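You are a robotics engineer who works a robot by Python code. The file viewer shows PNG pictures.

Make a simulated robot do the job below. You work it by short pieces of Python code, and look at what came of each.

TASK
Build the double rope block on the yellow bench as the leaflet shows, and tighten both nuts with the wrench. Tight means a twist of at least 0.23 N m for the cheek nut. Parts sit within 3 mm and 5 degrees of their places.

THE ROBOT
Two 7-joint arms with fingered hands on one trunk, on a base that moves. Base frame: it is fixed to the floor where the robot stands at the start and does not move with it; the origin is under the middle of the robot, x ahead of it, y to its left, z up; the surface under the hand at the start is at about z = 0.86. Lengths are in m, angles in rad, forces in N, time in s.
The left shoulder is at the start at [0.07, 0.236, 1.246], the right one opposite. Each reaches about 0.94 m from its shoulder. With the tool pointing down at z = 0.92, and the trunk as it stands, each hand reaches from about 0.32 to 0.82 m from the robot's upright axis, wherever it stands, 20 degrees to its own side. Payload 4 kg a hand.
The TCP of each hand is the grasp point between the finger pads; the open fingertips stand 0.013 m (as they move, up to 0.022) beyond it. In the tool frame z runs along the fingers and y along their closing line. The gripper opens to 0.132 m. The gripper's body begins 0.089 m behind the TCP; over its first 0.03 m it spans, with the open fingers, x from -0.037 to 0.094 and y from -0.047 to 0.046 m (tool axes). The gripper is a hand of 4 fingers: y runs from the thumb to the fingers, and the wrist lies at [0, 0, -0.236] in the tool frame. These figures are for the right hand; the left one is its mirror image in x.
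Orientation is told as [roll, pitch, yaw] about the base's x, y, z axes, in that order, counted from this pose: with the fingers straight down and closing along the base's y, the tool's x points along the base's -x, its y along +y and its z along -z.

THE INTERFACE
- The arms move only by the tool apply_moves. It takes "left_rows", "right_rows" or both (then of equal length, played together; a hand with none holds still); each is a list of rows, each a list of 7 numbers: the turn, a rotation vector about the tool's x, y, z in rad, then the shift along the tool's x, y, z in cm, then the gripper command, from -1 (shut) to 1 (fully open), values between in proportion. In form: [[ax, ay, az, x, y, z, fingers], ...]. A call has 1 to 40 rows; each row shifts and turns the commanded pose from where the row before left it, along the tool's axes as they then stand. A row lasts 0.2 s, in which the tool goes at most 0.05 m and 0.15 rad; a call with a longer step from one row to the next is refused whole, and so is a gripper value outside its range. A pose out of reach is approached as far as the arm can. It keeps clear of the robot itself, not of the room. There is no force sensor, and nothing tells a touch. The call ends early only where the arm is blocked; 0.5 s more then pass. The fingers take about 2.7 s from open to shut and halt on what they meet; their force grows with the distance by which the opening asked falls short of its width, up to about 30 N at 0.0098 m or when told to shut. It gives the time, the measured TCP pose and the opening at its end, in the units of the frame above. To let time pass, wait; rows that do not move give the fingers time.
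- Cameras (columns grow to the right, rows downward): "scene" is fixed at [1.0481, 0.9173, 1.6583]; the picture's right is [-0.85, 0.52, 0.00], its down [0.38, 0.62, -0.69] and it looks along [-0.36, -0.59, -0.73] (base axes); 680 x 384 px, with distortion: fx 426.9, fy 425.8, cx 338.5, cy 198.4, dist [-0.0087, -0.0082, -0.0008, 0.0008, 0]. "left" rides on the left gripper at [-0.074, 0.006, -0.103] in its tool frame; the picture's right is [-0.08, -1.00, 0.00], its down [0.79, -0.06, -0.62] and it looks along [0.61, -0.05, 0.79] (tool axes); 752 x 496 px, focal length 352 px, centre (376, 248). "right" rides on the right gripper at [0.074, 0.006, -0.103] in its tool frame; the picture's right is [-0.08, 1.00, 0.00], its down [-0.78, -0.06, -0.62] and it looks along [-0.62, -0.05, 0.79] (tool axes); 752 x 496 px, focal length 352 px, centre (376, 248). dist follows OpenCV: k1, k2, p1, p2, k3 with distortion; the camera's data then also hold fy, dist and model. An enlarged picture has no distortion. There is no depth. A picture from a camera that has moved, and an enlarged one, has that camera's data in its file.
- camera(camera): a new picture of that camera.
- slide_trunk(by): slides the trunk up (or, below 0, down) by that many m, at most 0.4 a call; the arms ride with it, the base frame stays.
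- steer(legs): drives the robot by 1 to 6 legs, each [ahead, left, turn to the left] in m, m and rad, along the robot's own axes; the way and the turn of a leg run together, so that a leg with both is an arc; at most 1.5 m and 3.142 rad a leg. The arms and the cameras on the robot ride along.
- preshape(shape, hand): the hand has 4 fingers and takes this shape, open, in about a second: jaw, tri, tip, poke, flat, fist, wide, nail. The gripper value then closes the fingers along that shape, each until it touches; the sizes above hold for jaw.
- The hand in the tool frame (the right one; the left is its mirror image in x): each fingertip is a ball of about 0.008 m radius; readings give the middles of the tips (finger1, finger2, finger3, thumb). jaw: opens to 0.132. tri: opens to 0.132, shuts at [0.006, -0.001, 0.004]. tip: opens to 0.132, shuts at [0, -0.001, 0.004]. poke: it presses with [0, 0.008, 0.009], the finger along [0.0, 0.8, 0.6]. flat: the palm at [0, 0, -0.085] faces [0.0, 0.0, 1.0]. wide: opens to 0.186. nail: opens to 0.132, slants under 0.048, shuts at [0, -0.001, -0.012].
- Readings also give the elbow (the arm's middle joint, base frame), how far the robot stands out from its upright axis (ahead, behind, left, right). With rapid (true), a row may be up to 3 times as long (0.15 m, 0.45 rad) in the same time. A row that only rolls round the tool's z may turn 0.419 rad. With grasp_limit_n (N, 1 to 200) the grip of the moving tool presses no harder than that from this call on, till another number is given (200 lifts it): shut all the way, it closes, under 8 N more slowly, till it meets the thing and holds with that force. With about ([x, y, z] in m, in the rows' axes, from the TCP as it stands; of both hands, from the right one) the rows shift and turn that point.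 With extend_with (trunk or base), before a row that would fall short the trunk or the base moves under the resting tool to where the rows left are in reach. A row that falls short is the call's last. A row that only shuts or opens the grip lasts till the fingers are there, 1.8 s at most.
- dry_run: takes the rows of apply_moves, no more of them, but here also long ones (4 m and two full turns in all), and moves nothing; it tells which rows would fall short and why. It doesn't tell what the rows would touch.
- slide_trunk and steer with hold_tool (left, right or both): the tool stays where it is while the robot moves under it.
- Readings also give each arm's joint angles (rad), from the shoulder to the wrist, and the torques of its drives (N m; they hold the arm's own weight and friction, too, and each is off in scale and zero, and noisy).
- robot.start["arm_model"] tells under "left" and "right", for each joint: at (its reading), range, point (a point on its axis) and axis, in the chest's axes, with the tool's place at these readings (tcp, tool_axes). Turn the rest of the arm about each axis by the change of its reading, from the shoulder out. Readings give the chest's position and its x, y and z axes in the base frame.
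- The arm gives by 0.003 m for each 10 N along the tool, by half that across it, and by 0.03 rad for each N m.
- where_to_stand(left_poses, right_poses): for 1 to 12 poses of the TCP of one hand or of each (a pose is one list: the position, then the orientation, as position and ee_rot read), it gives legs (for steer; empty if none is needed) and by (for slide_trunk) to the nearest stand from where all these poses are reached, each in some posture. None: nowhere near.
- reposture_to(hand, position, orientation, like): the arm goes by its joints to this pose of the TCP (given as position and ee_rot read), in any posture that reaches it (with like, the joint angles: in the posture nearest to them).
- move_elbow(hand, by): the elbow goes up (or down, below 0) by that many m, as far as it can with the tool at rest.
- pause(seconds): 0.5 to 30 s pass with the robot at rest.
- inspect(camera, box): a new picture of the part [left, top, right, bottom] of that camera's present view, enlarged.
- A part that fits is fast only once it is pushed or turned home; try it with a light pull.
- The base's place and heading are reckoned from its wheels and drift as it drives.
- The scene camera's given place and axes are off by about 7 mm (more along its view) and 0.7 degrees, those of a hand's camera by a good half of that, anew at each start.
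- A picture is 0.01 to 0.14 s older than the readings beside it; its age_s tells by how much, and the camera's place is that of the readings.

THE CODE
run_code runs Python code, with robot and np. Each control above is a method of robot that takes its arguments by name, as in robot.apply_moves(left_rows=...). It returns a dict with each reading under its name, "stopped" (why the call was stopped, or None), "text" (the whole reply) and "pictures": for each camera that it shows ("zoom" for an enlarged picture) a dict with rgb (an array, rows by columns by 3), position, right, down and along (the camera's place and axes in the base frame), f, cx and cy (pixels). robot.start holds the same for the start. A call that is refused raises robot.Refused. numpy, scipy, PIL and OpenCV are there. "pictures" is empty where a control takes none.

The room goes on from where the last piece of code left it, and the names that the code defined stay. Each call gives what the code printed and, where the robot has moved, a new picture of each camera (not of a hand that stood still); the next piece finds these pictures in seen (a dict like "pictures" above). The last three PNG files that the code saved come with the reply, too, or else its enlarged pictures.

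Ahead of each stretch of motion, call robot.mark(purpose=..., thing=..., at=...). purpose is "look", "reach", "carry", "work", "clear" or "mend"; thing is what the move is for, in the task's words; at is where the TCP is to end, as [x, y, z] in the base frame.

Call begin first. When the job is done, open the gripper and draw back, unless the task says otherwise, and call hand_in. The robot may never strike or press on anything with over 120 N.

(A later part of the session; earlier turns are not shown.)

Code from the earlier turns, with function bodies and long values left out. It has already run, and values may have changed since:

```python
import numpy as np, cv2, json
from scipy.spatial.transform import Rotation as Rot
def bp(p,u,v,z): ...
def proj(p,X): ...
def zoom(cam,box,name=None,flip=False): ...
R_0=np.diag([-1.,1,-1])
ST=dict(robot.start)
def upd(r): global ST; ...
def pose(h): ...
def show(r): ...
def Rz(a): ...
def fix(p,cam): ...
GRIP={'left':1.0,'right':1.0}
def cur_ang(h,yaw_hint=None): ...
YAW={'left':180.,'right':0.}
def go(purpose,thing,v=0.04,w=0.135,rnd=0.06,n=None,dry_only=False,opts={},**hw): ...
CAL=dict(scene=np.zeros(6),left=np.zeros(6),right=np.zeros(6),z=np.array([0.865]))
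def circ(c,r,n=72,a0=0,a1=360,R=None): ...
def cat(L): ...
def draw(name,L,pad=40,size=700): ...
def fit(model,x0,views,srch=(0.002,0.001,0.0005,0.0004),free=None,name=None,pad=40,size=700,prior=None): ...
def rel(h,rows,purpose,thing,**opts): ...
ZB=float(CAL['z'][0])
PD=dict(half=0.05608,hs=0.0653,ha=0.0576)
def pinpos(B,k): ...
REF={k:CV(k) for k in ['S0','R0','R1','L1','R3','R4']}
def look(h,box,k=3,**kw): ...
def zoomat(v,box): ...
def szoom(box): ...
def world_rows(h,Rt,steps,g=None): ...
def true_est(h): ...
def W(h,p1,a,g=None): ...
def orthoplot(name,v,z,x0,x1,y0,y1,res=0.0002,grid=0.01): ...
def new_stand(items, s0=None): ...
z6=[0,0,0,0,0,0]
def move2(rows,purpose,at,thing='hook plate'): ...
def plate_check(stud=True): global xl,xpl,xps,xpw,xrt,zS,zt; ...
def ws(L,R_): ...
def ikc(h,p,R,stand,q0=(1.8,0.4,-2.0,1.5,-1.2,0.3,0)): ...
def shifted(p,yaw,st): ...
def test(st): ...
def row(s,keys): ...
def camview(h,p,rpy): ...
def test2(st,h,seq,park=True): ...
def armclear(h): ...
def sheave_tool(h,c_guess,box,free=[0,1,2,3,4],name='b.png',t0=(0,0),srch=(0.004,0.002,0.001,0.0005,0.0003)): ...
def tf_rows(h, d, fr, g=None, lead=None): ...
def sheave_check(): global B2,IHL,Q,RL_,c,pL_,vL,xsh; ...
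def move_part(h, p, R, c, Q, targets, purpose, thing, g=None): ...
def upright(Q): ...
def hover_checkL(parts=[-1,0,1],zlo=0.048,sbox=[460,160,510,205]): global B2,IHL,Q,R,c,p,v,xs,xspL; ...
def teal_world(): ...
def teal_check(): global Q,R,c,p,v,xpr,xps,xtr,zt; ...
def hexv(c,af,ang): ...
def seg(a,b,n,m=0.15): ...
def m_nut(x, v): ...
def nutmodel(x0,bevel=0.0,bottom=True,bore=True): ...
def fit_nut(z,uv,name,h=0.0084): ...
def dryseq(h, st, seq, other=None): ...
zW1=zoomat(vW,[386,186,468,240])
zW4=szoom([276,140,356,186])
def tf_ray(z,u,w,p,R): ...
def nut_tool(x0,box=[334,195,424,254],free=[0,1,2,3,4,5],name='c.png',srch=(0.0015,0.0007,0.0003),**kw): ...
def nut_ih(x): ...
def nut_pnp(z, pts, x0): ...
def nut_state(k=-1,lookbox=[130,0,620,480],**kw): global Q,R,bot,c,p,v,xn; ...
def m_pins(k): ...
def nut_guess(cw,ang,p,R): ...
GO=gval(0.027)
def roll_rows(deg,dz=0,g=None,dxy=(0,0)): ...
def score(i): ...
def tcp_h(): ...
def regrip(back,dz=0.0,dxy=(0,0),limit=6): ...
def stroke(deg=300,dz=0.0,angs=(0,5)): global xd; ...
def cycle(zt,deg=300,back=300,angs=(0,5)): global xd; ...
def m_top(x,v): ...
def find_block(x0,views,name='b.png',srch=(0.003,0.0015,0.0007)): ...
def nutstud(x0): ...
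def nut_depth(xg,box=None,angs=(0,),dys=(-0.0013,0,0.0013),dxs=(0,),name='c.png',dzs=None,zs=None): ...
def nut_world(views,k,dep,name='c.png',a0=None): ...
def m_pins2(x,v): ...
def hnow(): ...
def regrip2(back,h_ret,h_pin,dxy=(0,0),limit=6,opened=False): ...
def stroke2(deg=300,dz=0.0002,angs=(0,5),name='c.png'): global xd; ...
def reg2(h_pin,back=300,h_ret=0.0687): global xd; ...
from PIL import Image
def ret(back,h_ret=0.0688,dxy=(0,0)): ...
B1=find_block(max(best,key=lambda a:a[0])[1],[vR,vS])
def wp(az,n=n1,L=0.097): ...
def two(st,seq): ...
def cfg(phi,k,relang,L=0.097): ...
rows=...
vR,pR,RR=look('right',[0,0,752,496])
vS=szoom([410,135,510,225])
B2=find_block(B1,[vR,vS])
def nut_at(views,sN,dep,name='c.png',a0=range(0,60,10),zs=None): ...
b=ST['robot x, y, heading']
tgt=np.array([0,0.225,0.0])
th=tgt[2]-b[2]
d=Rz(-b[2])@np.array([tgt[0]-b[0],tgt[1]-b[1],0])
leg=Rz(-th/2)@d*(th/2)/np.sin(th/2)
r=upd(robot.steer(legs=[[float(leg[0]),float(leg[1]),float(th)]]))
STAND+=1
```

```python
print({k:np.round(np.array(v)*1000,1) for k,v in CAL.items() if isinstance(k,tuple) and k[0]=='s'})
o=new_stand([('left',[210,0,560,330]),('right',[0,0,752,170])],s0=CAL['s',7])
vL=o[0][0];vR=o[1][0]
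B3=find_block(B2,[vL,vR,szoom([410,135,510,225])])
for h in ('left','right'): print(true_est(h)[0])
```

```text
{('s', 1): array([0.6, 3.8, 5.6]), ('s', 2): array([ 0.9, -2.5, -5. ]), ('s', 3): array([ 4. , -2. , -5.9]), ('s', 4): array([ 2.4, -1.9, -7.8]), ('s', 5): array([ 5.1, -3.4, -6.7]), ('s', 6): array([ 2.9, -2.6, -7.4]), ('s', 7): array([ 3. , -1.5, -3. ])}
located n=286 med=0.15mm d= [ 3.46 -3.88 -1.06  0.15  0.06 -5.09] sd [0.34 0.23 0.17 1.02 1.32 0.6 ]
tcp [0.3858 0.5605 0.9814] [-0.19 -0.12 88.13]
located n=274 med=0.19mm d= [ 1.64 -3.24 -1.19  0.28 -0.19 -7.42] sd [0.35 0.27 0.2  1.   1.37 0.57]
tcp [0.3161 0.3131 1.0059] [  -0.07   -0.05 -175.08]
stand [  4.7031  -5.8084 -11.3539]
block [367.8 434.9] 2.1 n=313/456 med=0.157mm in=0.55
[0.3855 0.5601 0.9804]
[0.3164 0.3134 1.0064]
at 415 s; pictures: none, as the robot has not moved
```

```python
robot.mark(purpose='reach',thing='wrench',at=[0.6456,0.135,0.905])
r=upd(robot.preshape(shape='nail',hand='right'));GRIP['right']=1
robot.mark(purpose='reach',thing='rope block',at=[0.368,0.429,0.945])
r=upd(robot.preshape(shape='jaw',hand='left'));GRIP['left']=1
show(r)
GW=2*0.029/0.132-1;GL=2*0.112/0.132-1
th=np.degrees(B3[2]*10);PL=B3[:2]+0.006*np.array([np.sin(np.radians(th)),-np.cos(np.radians(th))]);print(PL,th)
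PW=np.array([0.6456,0.1350])
r=go('reach','wrench',v=0.04,right=[W('right',[0.46,0.145,0.98],185,0),W('right',[*PW,ZB+0.045],185,GW)],left=[W('left',[PL[0],PL[1]+0.03,0.965],90+th,GL),W('left',[*PL,ZB+0.075],90+th,GL)])
print(ST['right_fingertips'],ST['left_fingertips'],armclear('right'),armclear('left'))
```

```text
left [0.3804 0.567  0.9803] [-0.06 -0.11 88.75] gap 0.1314 q [2.042, 1.189, -2.241, 2.272, -1.288, -0.021, -0.576] elb [0.2106, 0.7778, 1.3763]
right [0.3132 0.3193 1.0064] [   0.06    0.   -174.41] gap 0.1319 q [2.143, -0.202, -2.012, 2.053, -0.831, 0.258, -1.005] elb [0.3559, 0.0945, 1.494]
t 416.9 stopped None chest [0.0022, 0.2297, 1.3246] base [-0.0021, 0.2263, 0.006]
[0.368  0.4289] 2.06014677670546
14 rows: every row is in reach
left [0.3653 0.4334 0.9378] [-0.11  0.17 92.36] gap 0.1132 q [1.82, 0.766, -2.157, 2.332, -1.145, -0.152, -0.054] elb [0.3312, 0.6852, 1.3679]
right [0.6435 0.1431 0.9055] [   0.06    0.   -174.41] gap 0.0291 q [1.677, 0.079, -2.248, 1.051, -1.014, 0.407, -2.176] elb [0.4221, -0.0091, 1.3371]
t 421.0 stopped None chest [0.005, 0.2284, 1.3225] base [-0.0021, 0.2263, 0.006]
[[0.023, 0.0979, -0.0081], [0.0004, 0.0207, -0.0113], [-0.0234, 0.1023, -0.0118], [0.0004, -0.0253, -0.0129]] [[-0.0228, 0.0642, 0.0062], [0.0002, 0.0647, 0.0062], [0.0233, 0.0643, 0.0054], [0.0007, -0.0643, 0.0038]] [0.127, 0.091, 0.086] [0.294, 0.264, 0.236]
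at 421 s; pictures: scene, right, left
```

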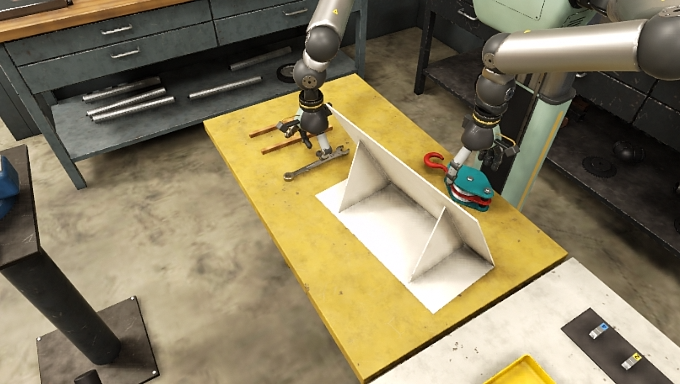

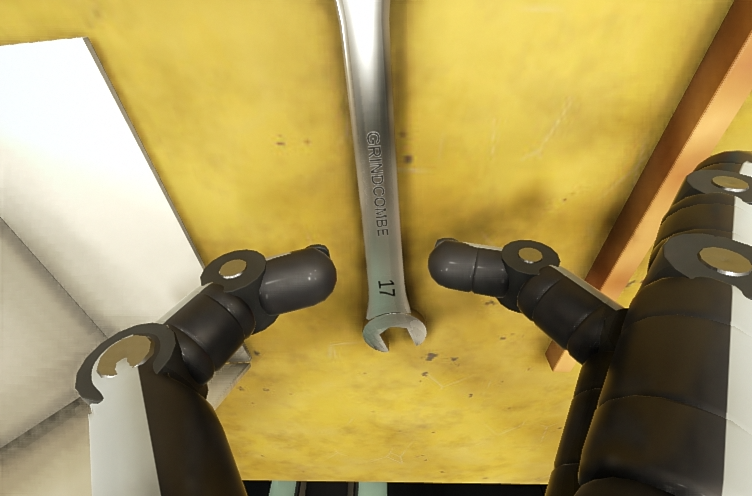

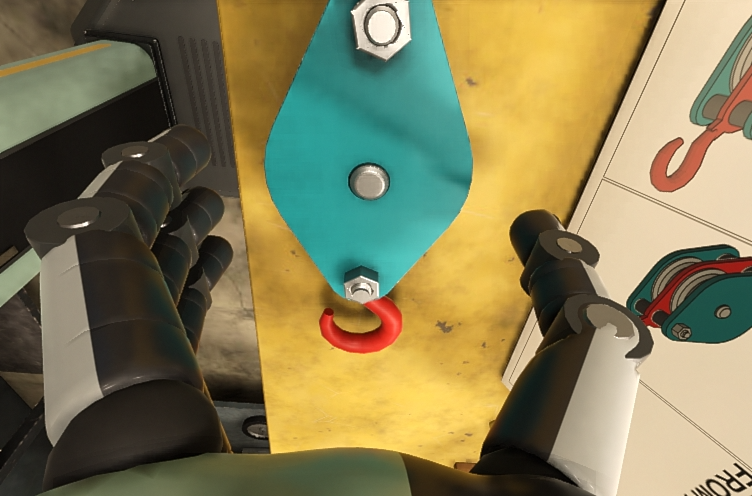

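```python
vR,pR,RR=look('right',[190,0,660,440]);vL,pL,RL=look('left',[220,0,600,440])
print(true_est('right')[0],true_est('left')[0])
orthoplot('a.png',vR,ZB+0.0072,0.52,0.70,0.10,0.17,res=0.00015)
orthoplot('b.png',vR,ZB,0.50,0.70,-0.01,0.25,res=0.0003)
zH=zoomat(vR,[332,290,457,373]) if False else None
ft=np.array(ST['right_fingertips']);print(np.round((pR+ft@RR.T-[0,0,ZB])*1000,1))
B4=find_block(B3,[vL],name='c.png')
```

```text
located n=609 med=0.16mm d= [ 0.61 -1.18 -0.85 -0.68  0.16  0.33] sd [0.05 0.07 0.1  0.24 0.32 0.22]
tcp [0.6451 0.1344 0.905 ] [   0.02   -0.09 -175.02]
located n=1284 med=0.13mm d= [-1.04  0.06  1.54  1.71 -0.31  2.26] sd [0.1  0.05 0.09 0.19 0.18 0.21]
tcp [0.3685 0.4283 0.9376] [-0.21  0.03 91.85]
[0.6453 0.1345 0.9055] [0.3704 0.428  0.9378]
[[676.5  38.9  51.6]
 [647.3 113.9  54.8]
 [630.7  30.5  55.4]
 [643.3 159.7  56.4]]
block [367.8 435.2] 1.7 n=133/152 med=0.125mm in=0.65
at 421 s; pictures: a.png, b.png, c.png
```

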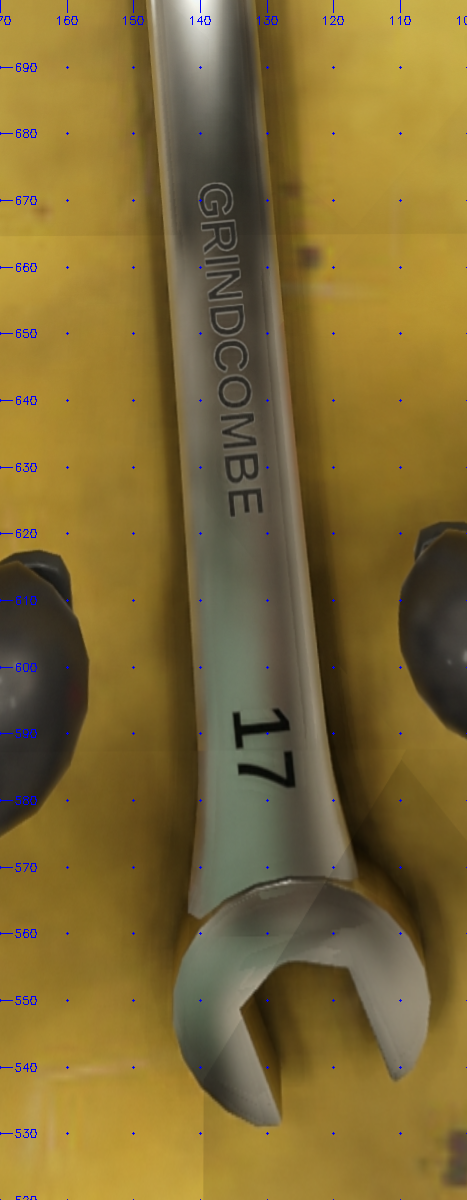

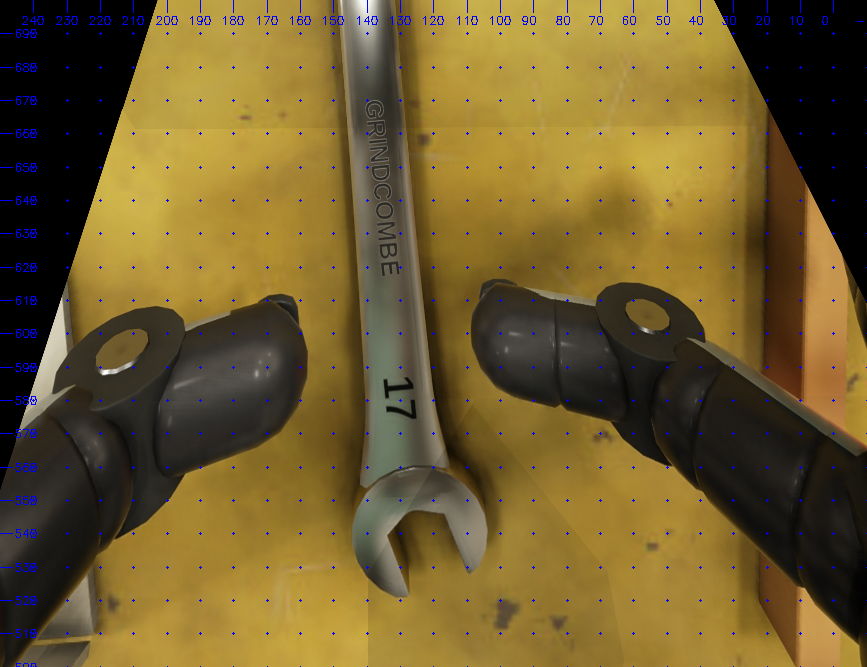

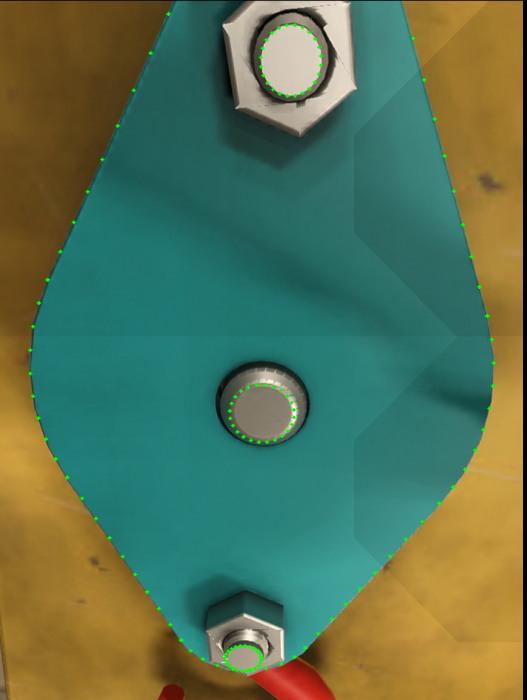

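```python
def subview(v,box):
    z=fix(zoom(v['cam'],box),v['cam'])
    for a in ('position','right','down','along'): z[a]=v[a]
    return z
zH=subview(vR,[335,292,457,372]);Image.fromarray(zH['rgb']).save('a.png')
def head_model(x,v):
    # x: cx,cy,ztop,jaw azimuth/10,w,R,v0
    c=np.array([x[0],x[1],x[2]]);a=x[3]*10;u=np.array([np.cos(a),np.sin(a),0]);n=np.array([-np.sin(a),np.cos(a),0]);L=[]
    for s in (1,-1): L.append(seg(c+n*(x[6]+s*x[4]/2)-u*0.0155,c+n*(x[6]+s*x[4]/2)+u*0.003,12,0.08))
    d=np.degrees(a);L+=[circ(c,x[5],12,d+70,d+140),circ(c,x[5],12,d-140,d-70),circ(c,x[5],8,d-40,d+20)]
    return cat(L)
x0=np.array([0.5485,0.125,ZB+0.0064,np.radians(20.4)/10,0.0177,0.019,0])
xh,i=fit(head_model,x0,[zH,zW4],srch=(0.0012,0.0006,0.0003),name='b.png');print(np.round((xh-[0,0,ZB,0,0,0,0])*1000,2),np.degrees(xh[3]*10),i)
orthoplot('c.png',zH,xh[2],0.525,0.575,0.10,0.15,res=0.00007,grid=0.005)
```

```text
[548.59 124.85   6.84  35.92  17.56  19.26  -0.  ] 20.57845092167044 n=111/112 med=0.060mm in=0.92
at 421 s; pictures: a.png, b.png, c.png
```

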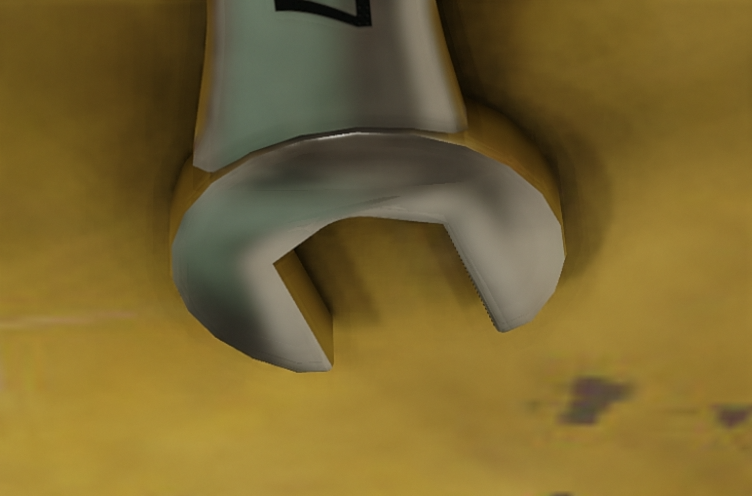

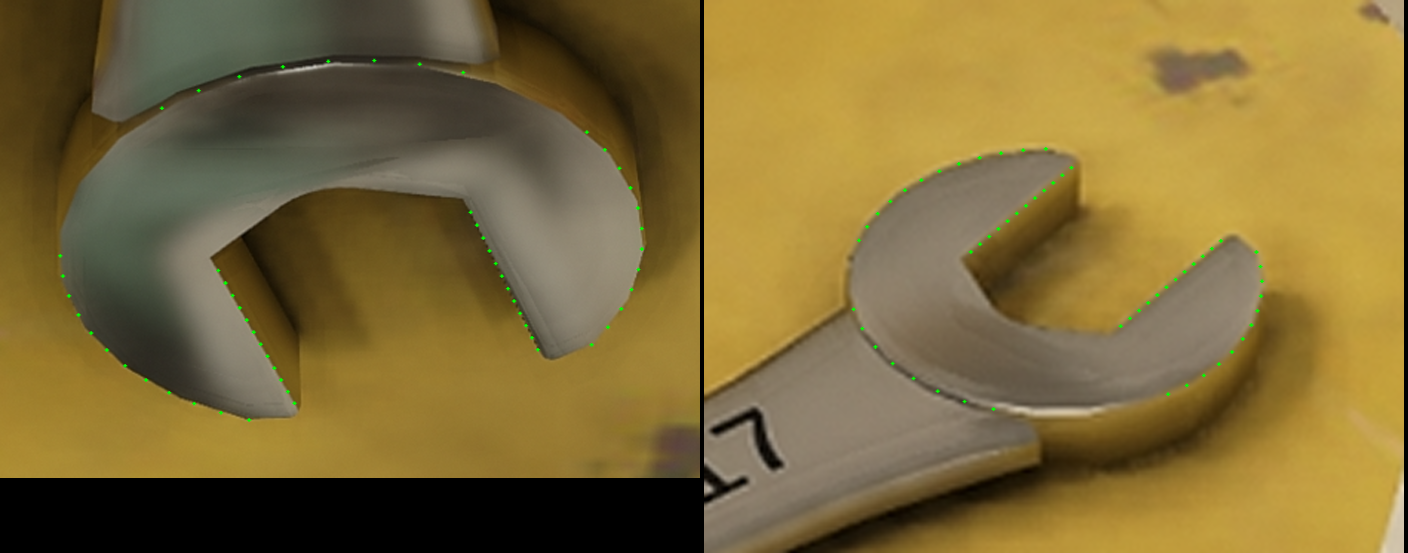

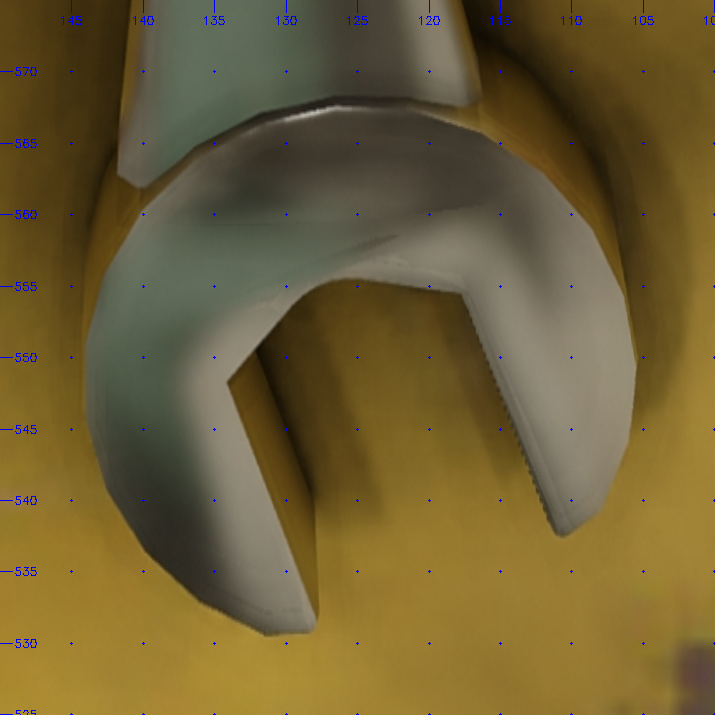

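```python
HW=dict(w=0.01756,R=0.01926,t=0.0068)
def desc(h,p,R,tgt,fr,lead=None,g=None):
    d=np.array(tgt)-p;fr=np.array(fr,float);fr/=fr.sum();n=len(fr);fx=np.array(([0.6,0.4]+[0]*n)[:n]) if lead is None else lead
    return world_rows(h,R,[(d[0]*b,d[1]*b,d[2]*a) for a,b in zip(fr,fx)],g)
fr=[8,13,12,8,4,2,1]
rows={'right_rows':desc('right',pR,RR,[0.6456,0.1353,ZB-0.0040],fr),'left_rows':desc('left',pL,RL,[0.3680,0.4290,ZB+0.0300],fr)}
r=move2(rows,'reach',[0.6456,0.1353,ZB-0.004],'wrench');print(ST['right_fingertips'],ST['left_fingertips'],ST['right_joint torques'])
vR,pR,RR=look('right',[100,0,660,440]);vL,pL,RL=look('left',[60,0,660,440])
Image.fromarray(szoom([285,115,365,185])['rgb']).save('a.png');Image.fromarray(szoom([420,130,520,220])['rgb']).save('b.png')
```

```text
left [0.364  0.434  0.8908] [-0.11  0.   92.88] gap 0.1132 q [1.712, 0.731, -2.213, 2.246, -1.066, -0.25, -0.11] elb [0.3409, 0.6776, 1.3447]
right [0.6435 0.1445 0.8594] [   0.92   -0.17 -174.47] gap 0.0291 q [1.562, 0.031, -2.246, 0.922, -1.011, 0.372, -2.229] elb [0.4208, 0.0066, 1.3001]
t 422.8 stopped None chest [0.0047, 0.2306, 1.3233] base [-0.0021, 0.2264, 0.006]
[[0.023, 0.0979, -0.0081], [-0.0005, 0.0225, -0.0101], [-0.0229, 0.1042, -0.0134], [-0.0004, -0.024, -0.0133]] [[-0.0228, 0.0642, 0.0062], [0.0002, 0.0647, 0.0062], [0.0233, 0.0643, 0.0054], [0.0007, -0.0643, 0.0038]] [21.61, 0.75, 4.01, 1.84, -0.44, -0.34, -0.21]
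located n=228 med=0.18mm d= [ 0.48  0.   -0.25  0.66  1.21  0.56] sd [0.09 0.14 0.17 0.47 0.78 0.59]
tcp [0.6452 0.1358 0.8594] [   0.87   -0.17 -175.11]
located n=253 med=0.16mm d= [ 0.15 -0.17 -0.05  1.05 -0.34  1.92] sd [0.26 0.13 0.24 0.7  0.46 0.75]
tcp [0.3685 0.4294 0.8909] [-0.07  0.01 92.3 ]
at 423 s; pictures: scene, right, left, a.png, b.png
```

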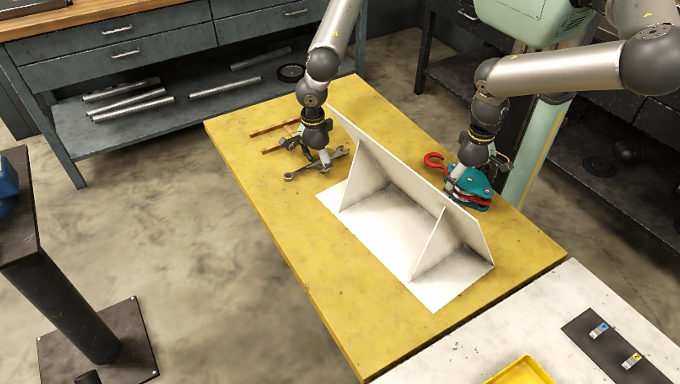

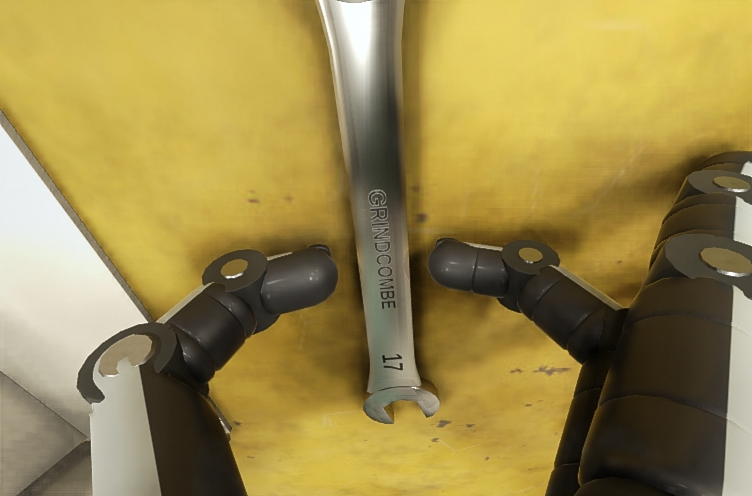

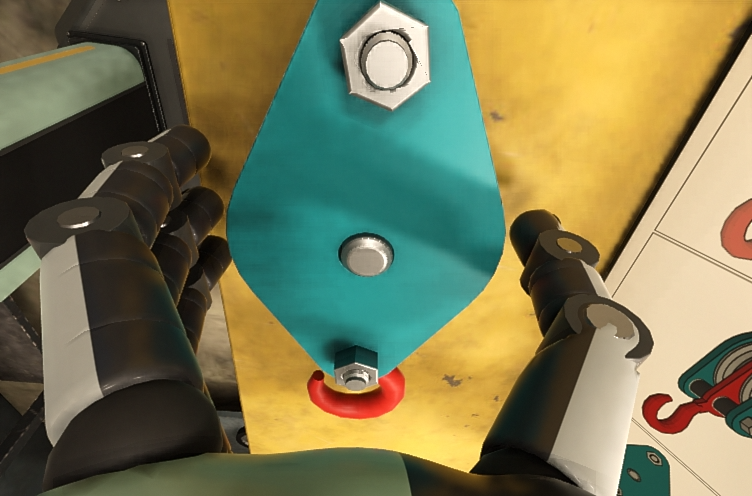

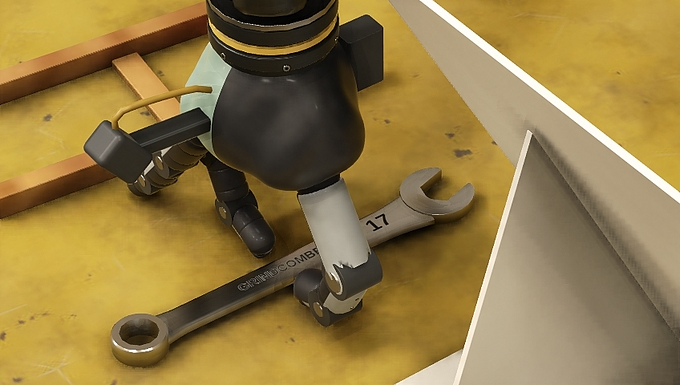

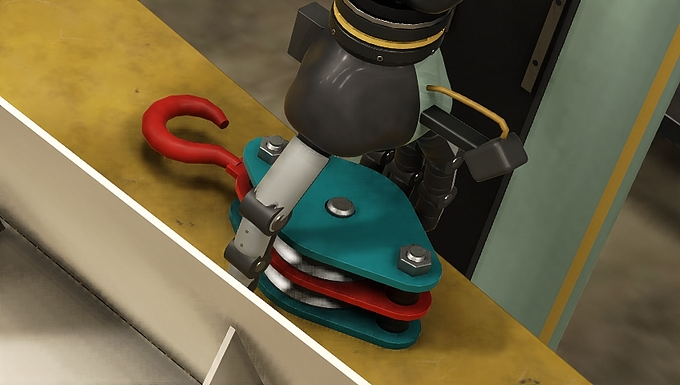

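```python
r=rel('right',[[-np.radians(2.7),0,0,0,0.05,0.05,GW],z6+[-1]],'reach','wrench',grasp_limit_n=5)
print(ST['right_joint torques'])
Image.fromarray(szoom([300,140,350,180])['rgb']).save('a.png');zoom('right',[270,190,500,340],'b.png')
```

```text
left [0.3647 0.4342 0.8902] [ 0.   -0.11 92.88] gap 0.1132 q [1.712, 0.733, -2.213, 2.248, -1.065, -0.25, -0.112] elb [0.3409, 0.6776, 1.3447]
right [0.6437 0.1414 0.8578] [   2.58   -0.23 -174.47] gap 0.0128 q [1.541, 0.014, -2.222, 0.883, -1.058, 0.342, -2.258] elb [0.418, 0.0149, 1.2962]
t 424.3 stopped None chest [0.0044, 0.2274, 1.3233] base [-0.0021, 0.2263, 0.006]
[[0.0229, 0.0954, -0.0072], [-0.0006, 0.0117, -0.0109], [-0.0225, 0.0976, -0.0083], [0.0005, -0.018, -0.0139]]
[23.35, -2.33, 6.0, 2.38, 0.24, -0.14, -0.17]
at 424 s; pictures: scene, right, a.png, b.png
```

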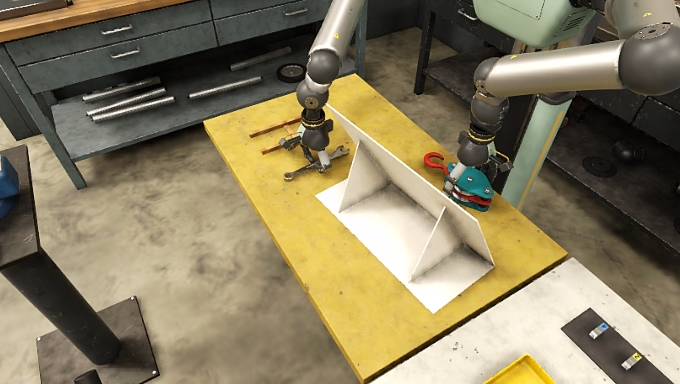

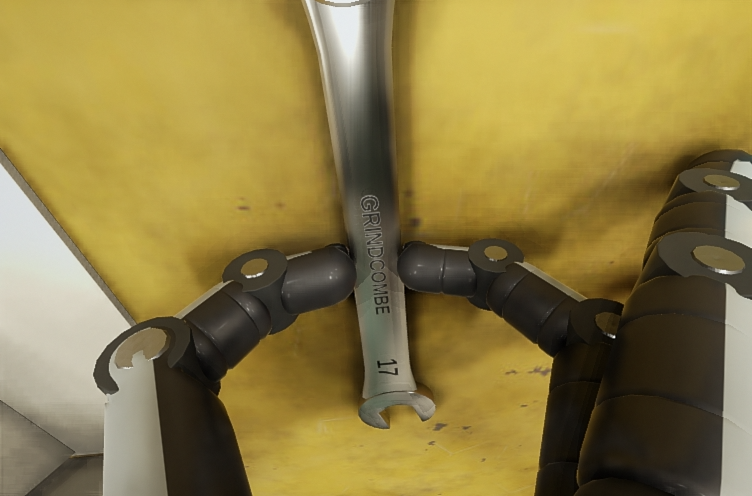

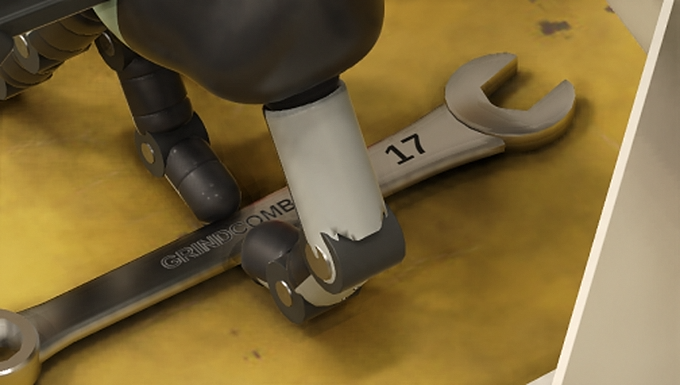

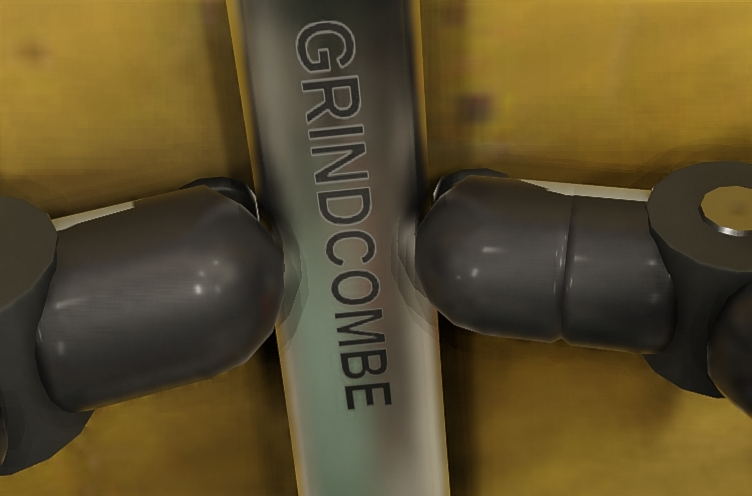

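```python
p,R=pose('right')
r=rel('right',[z6+[-1]]+world_rows('right',R,[(0,0,0.004),(0,0,0.008),(0,0,0.008),(0,0,0.008),(0,0,0.004)]),'carry','wrench',grasp_limit_n=12)
print(ST['right_joint torques'])
Image.fromarray(szoom([280,125,360,190])['rgb']).save('a.png');zoom('right',[270,190,500,440],'b.png')
```

```text
left [0.3647 0.4344 0.8902] [ 0.   -0.11 92.88] gap 0.1132 q [1.712, 0.733, -2.213, 2.248, -1.065, -0.251, -0.11] elb [0.3409, 0.6776, 1.3447]
right [0.6438 0.1423 0.8881] [   2.58   -0.17 -174.47] gap 0.0094 q [1.604, 0.042, -2.194, 0.956, -1.096, 0.342, -2.241] elb [0.4204, 0.0033, 1.3185]
t 426.0 stopped None chest [0.0047, 0.2276, 1.3234] base [-0.0022, 0.2263, 0.006]
[[0.0235, 0.0903, -0.0017], [0.0005, 0.012, -0.0096], [-0.0227, 0.0843, 0.0004], [0.0001, -0.0173, -0.0121]]
[26.13, -0.35, 6.55, 2.61, -0.07, -0.18, -0.16]
at 426 s; pictures: scene, right, a.png, b.png
```

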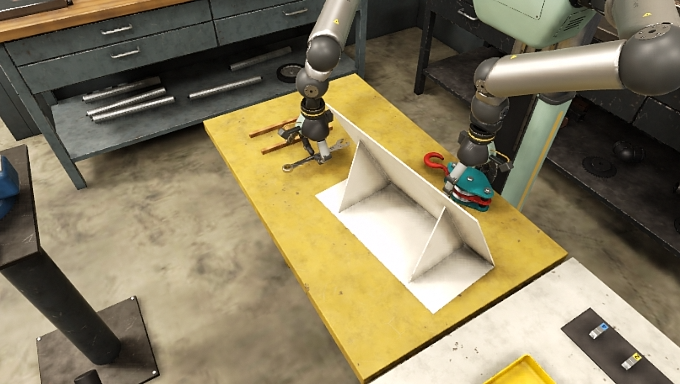

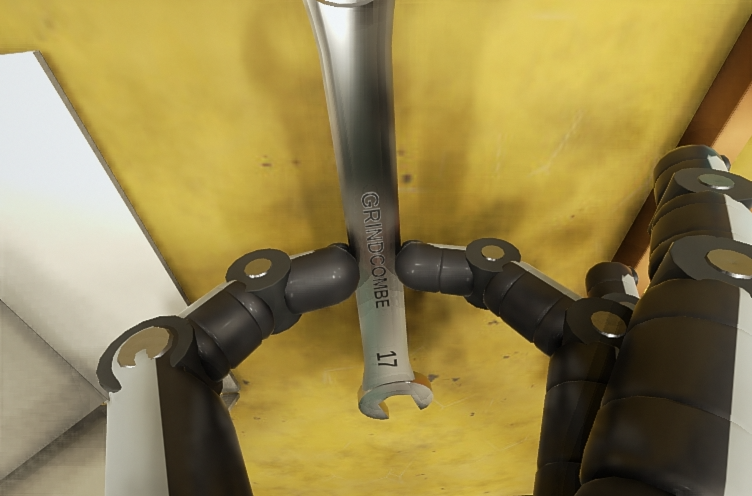

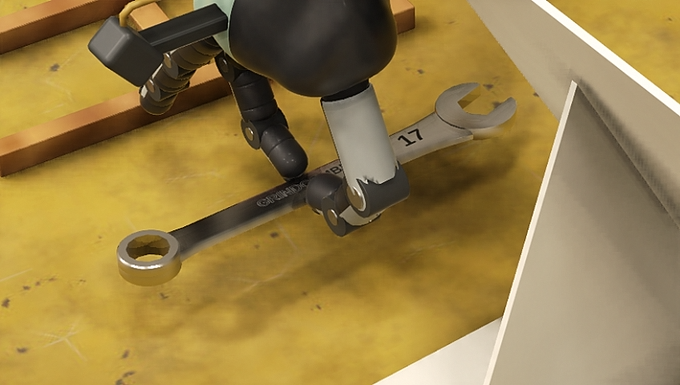

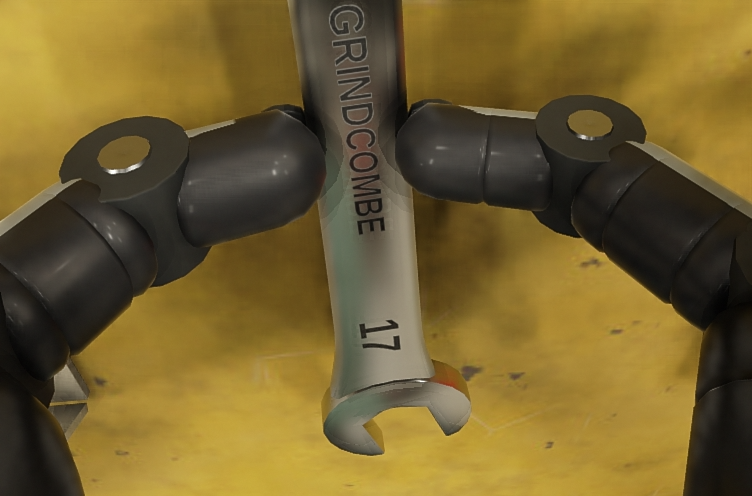

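```python
JO=np.radians(15.03)
def wR(x): return Rz(x[3]*10)@Rot.from_euler('y',x[4]*10).as_matrix()@Rot.from_euler('x',x[5]*10).as_matrix()   # pitch>0: the ring end is lower
def wrench_pts(ring=True,throat=True):
    u=np.array([np.cos(JO),np.sin(JO),0]);n=np.array([-np.sin(JO),np.cos(JO),0]);c=np.zeros(3);L=[];w=HW['w'];d=np.degrees(JO)
    for s in (1,-1): L.append(seg(n*s*w/2-u*0.0155,n*s*w/2+u*0.003,12,0.08))
    if throat:
        for s in (1,-1): L.append(seg(n*s*w/2+u*0.003,n*s*0.002+u*0.0067,4,0.2))
    L+=[circ(c,HW['R'],10,d+70,d+140),circ(c,HW['R'],10,d-140,d-70),circ(c,HW['R'],8,d-40,d+20)]
    if ring: L+=[circ([0.1827,0,0.0021],0.0096,24),circ([0.1827,0,0.0021],0.0133,12,90,270)]
    return cat(L)
def m_wrench(ring=True):
    P,T=wrench_pts(ring)
    return lambda x,v:(P@wR(x).T+x[:3],T@wR(x).T)
xw0=np.array([0.54859,0.12485,ZB+0.00684,np.radians(5.55)/10,np.radians(-0.66)/10,0])
x,i=fit(m_wrench(),xw0,[zH,zW4,zW1],srch=(0.0006,0.0003),name='c.png');print(np.round((x[:3]-[0,0,ZB])*1000,2),np.degrees(x[3:]*10),i);XW0=x
vR,pR,RR=look('right',[100,0,660,440]);zH2=subview(vR,[335,355,457,435]);vS=szoom([275,130,360,190])
best=[]
for dz in (-0.008,-0.005,-0.002):
    x0=XW0.copy();x0[2]+=0.0305+dz;x0[4]+=dz/0.098/10;x0[1]+=0.0005
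    x,i=fit(m_wrench(),x0,[zH2,vS],srch=(0.002,0.001,0.0005,0.0003));best.append((score(i),x,i))
_,xw,i=max(best,key=lambda a:a[0]);print(np.round((xw[:3]-[0,0,ZB])*1000,2),np.degrees(xw[3:]*10),i)
draw('a.png',[(v,m_wrench()(xw,v)[0]) for v in (zH2,vS)],40,800)
print('head in the riding frame',np.round(R_0@RR.T@(xw[:3]-pR)*1000,1))
```

```text
[548.73 124.9    6.94] [ 5.5422 -0.6283  0.0979] n=185/288 med=0.066mm in=0.86
located n=239 med=0.13mm d= [-1.14 -0.43 -0.59 -0.58  0.64  0.66] sd [0.07 0.11 0.13 0.42 0.5  0.37]
tcp [0.6458 0.1341 0.8882] [   2.63   -0.14 -175.05]
[548.61 125.67  32.64] [ 5.3194 -2.1258  3.8248] n=154/192 med=0.037mm in=0.89
head in the riding frame [97.6  0.3  5.6]
at 426 s; pictures: a.png
```

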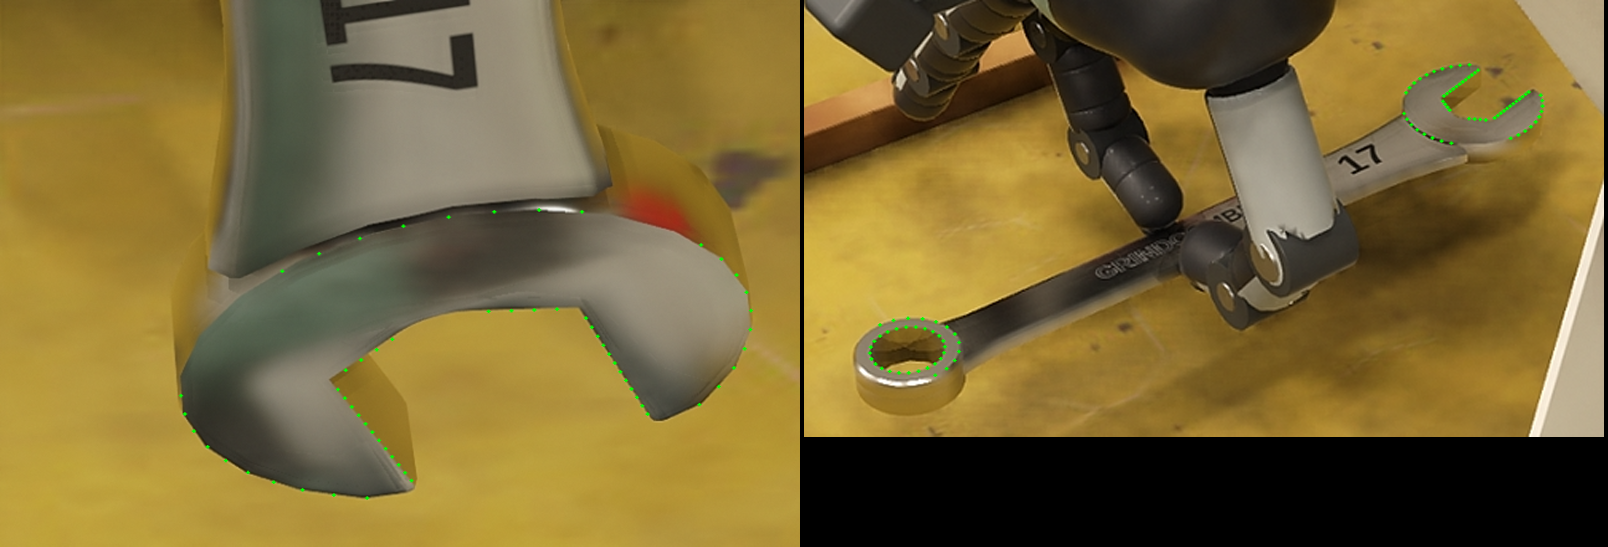

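```python
robot.mark(purpose='reach',thing='rope block',at=[0.368,0.429,0.891])
r=upd(robot.apply_moves(left_rows=[z6+[-1]],right_rows=[z6+[-1]],grasp_limit_n=20));GRIP['left']=-1;show(r)
print(ST['left_fingertips'],ST['right_fingertips'],ST['left_joint torques'],ST['right_joint torques'])
def wrench_now(x0,sbox=None,extra=[],name='a.png',lbox=[100,0,660,440],ring=True,srch=(0.002,0.001,0.0005,0.0003),dzs=(0,),loc=True):
    global vR,pR,RR,zH2
    vR,pR,RR=look('right',lbox);zH2=subview(vR,[335,350,457,430]);views=[zH2]+list(extra)
    if sbox is not None: views.append(szoom(sbox))
    best=[]
    for dz in dzs:
        xx=np.array(x0,float);xx[2]+=dz;xx[4]+=dz/0.098/10
        x,i=fit(m_wrench(ring),xx,views,srch=srch);best.append((score(i),x,i))
    _,x,i=max(best,key=lambda a:a[0]);print('wrench head top',np.round((x[:3]-[0,0,ZB])*1000,2),'yaw,pitch,roll',np.round(np.degrees(x[3:]*10),2),i)
    draw(name,[(v,m_wrench(ring)(x,v)[0]) for v in views],40,700);print('  in the riding frame',np.round(R_0@RR.T@(x[:3]-pR)*1000,1));return x
xw=wrench_now(xw,[275,130,360,190],dzs=(-0.002,0,0.002))
vL,pL,RL=look('left',[60,0,660,440]);B4=find_block(B4,[vL,szoom([410,135,510,225])],name='b.png')
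Image.fromarray(szoom([435,165,505,220])['rgb']).save('c.png')
```

```text
left [0.364  0.4317 0.8914] [-0.06  0.06 92.76] gap 0.0759 q [1.712, 0.731, -2.211, 2.248, -1.065, -0.248, -0.11] elb [0.3422, 0.6769, 1.3451]
right [0.6428 0.1422 0.8893] [   2.58   -0.23 -174.47] gap 0.0 q [1.606, 0.044, -2.192, 0.958, -1.096, 0.342, -2.241] elb [0.4188, 0.0062, 1.3182]
t 428.3 stopped None chest [0.0036, 0.2278, 1.3226] base [-0.0022, 0.2262, 0.006]
[[-0.0233, 0.0457, 0.0059], [0.0006, 0.0459, 0.0052], [0.0232, 0.0413, 0.0056], [0.0, -0.05, 0.0046]] [[0.0226, 0.1005, -0.0102], [-0.0003, 0.0026, -0.012], [-0.0234, 0.0999, -0.0102], [0.0002, -0.0078, -0.0128]] [14.3, -0.76, 4.75, 0.98, -0.55, -0.27, 0.11] [24.3, -2.13, 6.72, 2.51, 0.16, -0.18, -0.18]
located n=283 med=0.14mm d= [-0.01 -0.05 -0.46 -1.58  0.86  1.73] sd [0.07 0.12 0.15 0.52 0.55 0.39]
tcp [0.6449 0.1332 0.8888] [   2.57   -0.15 -175.06]
wrench head top [550.83 127.05  30.8 ] yaw,pitch,roll [ 6.08 -4.63  8.76] n=37/192 med=0.199mm in=0.51
  in the riding frame [94.3 -1.8  3.3]
located n=205 med=0.18mm d= [-1.18 -0.75  1.2  -0.28 -1.16  1.26] sd [0.29 0.15 0.28 0.77 0.52 0.82]
tcp [0.3682 0.4272 0.892 ] [-0.01  0.02 92.07]
block [369.8 438. ] 1.7 n=261/304 med=0.197mm in=0.51
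at 429 s; pictures: scene, right, left, a.png, b.png, c.png
```

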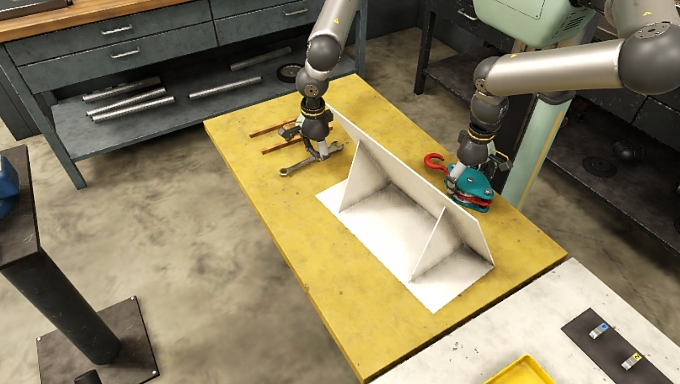

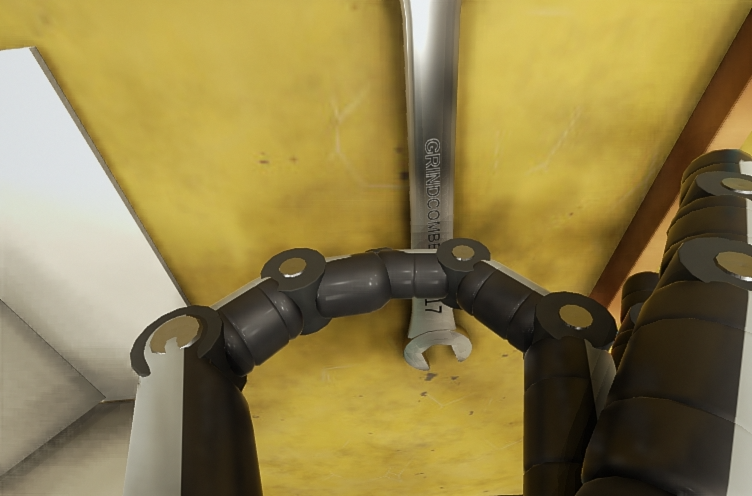

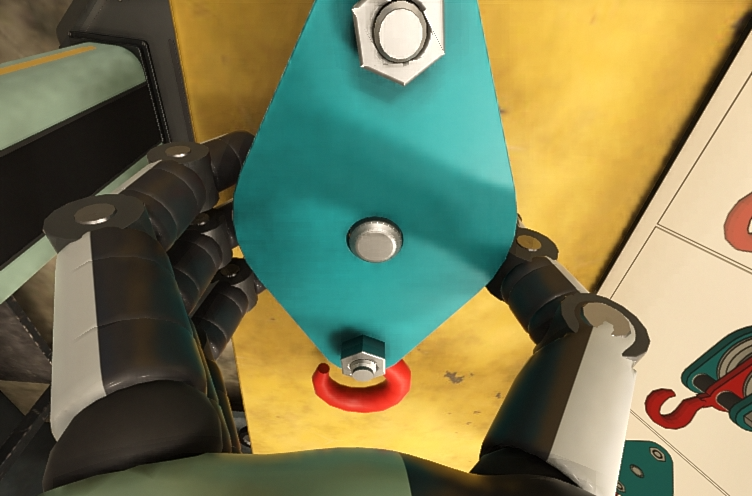

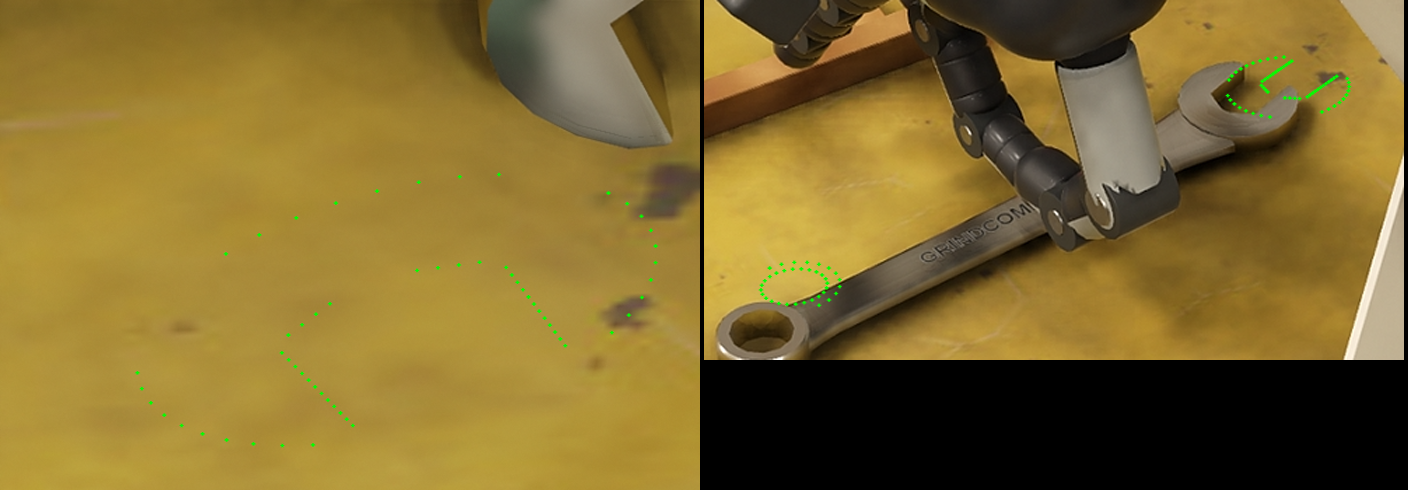

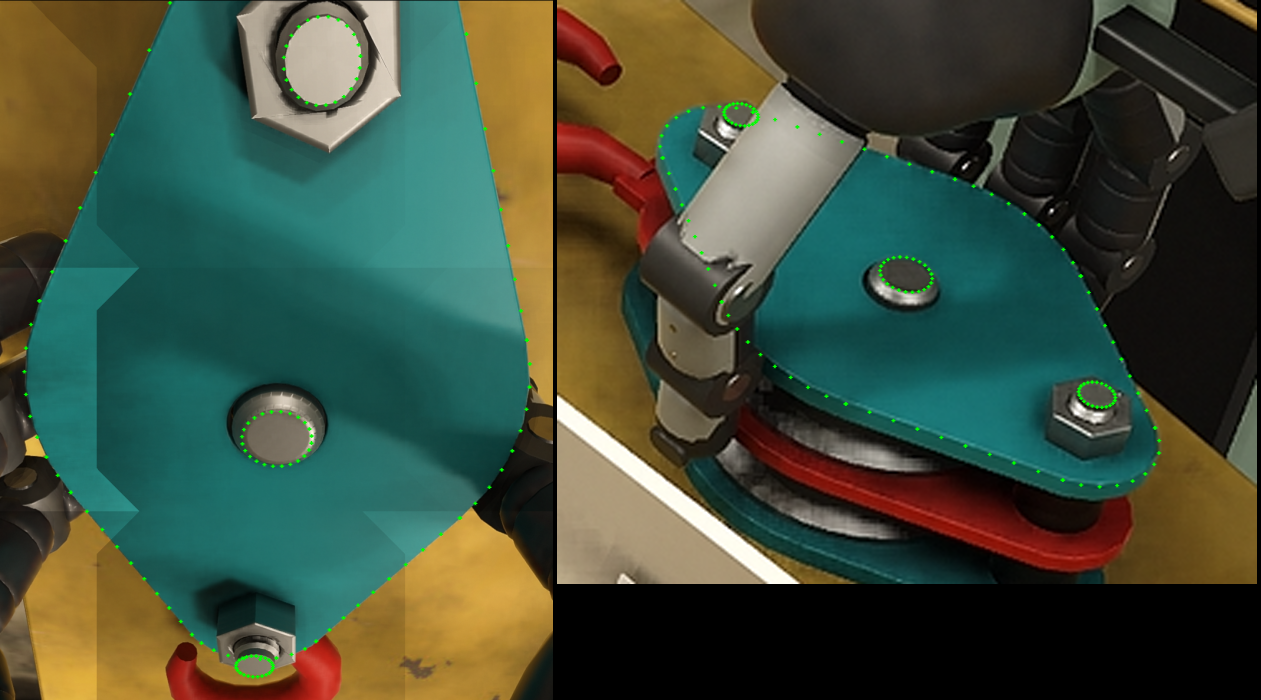

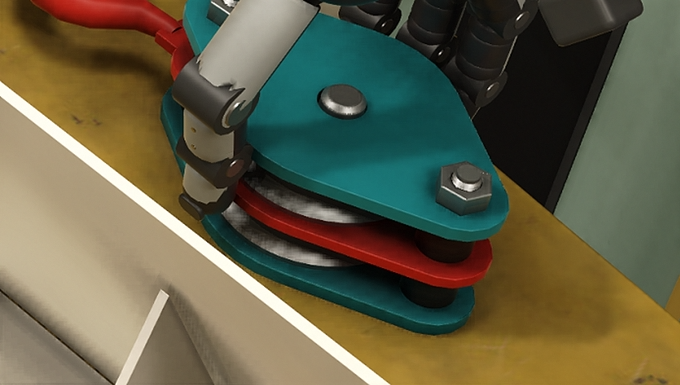

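```python
zH2=subview(vR,[378,305,500,385]);vS=szoom([270,130,360,195])
c=bp(zH2,376,262,ZB+0.0069);ring=bp(vS,*proj(vS,[0.73,0.11,ZB+0.011]),ZB+0.011);print(c)
best=[]
for yw in (-4,-2,0,2,4):
  for dx in (-0.003,0,0.003):
    x0=XW0.copy();x0[:2]=c[:2]+[dx,0];x0[3]=np.radians(yw)/10
    x,i=fit(m_wrench(),x0,[zH2,vS],free=[0,1,3],srch=(0.003,0.0015,0.0006,0.0003));best.append((score(i),x,i))
_,xw,i=max(best,key=lambda a:a[0]);print(np.round((xw[:3]-[0,0,ZB])*1000,2),np.degrees(xw[3:]*10),i)
draw('a.png',[(v,m_wrench()(xw,v)[0]) for v in (zH2,vS)],40,800)
vS2=szoom([235,100,345,170]);Image.fromarray(vS2['rgb']).save('b.png')
orthoplot('c.png',REF['R0'],ZB,0.48,0.78,-0.12,0.06,res=0.0004)
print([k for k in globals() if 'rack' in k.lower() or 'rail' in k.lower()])
```

```text
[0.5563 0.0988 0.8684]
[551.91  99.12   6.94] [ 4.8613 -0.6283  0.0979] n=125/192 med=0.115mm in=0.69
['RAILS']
at 429 s; pictures: a.png, b.png, c.png
```

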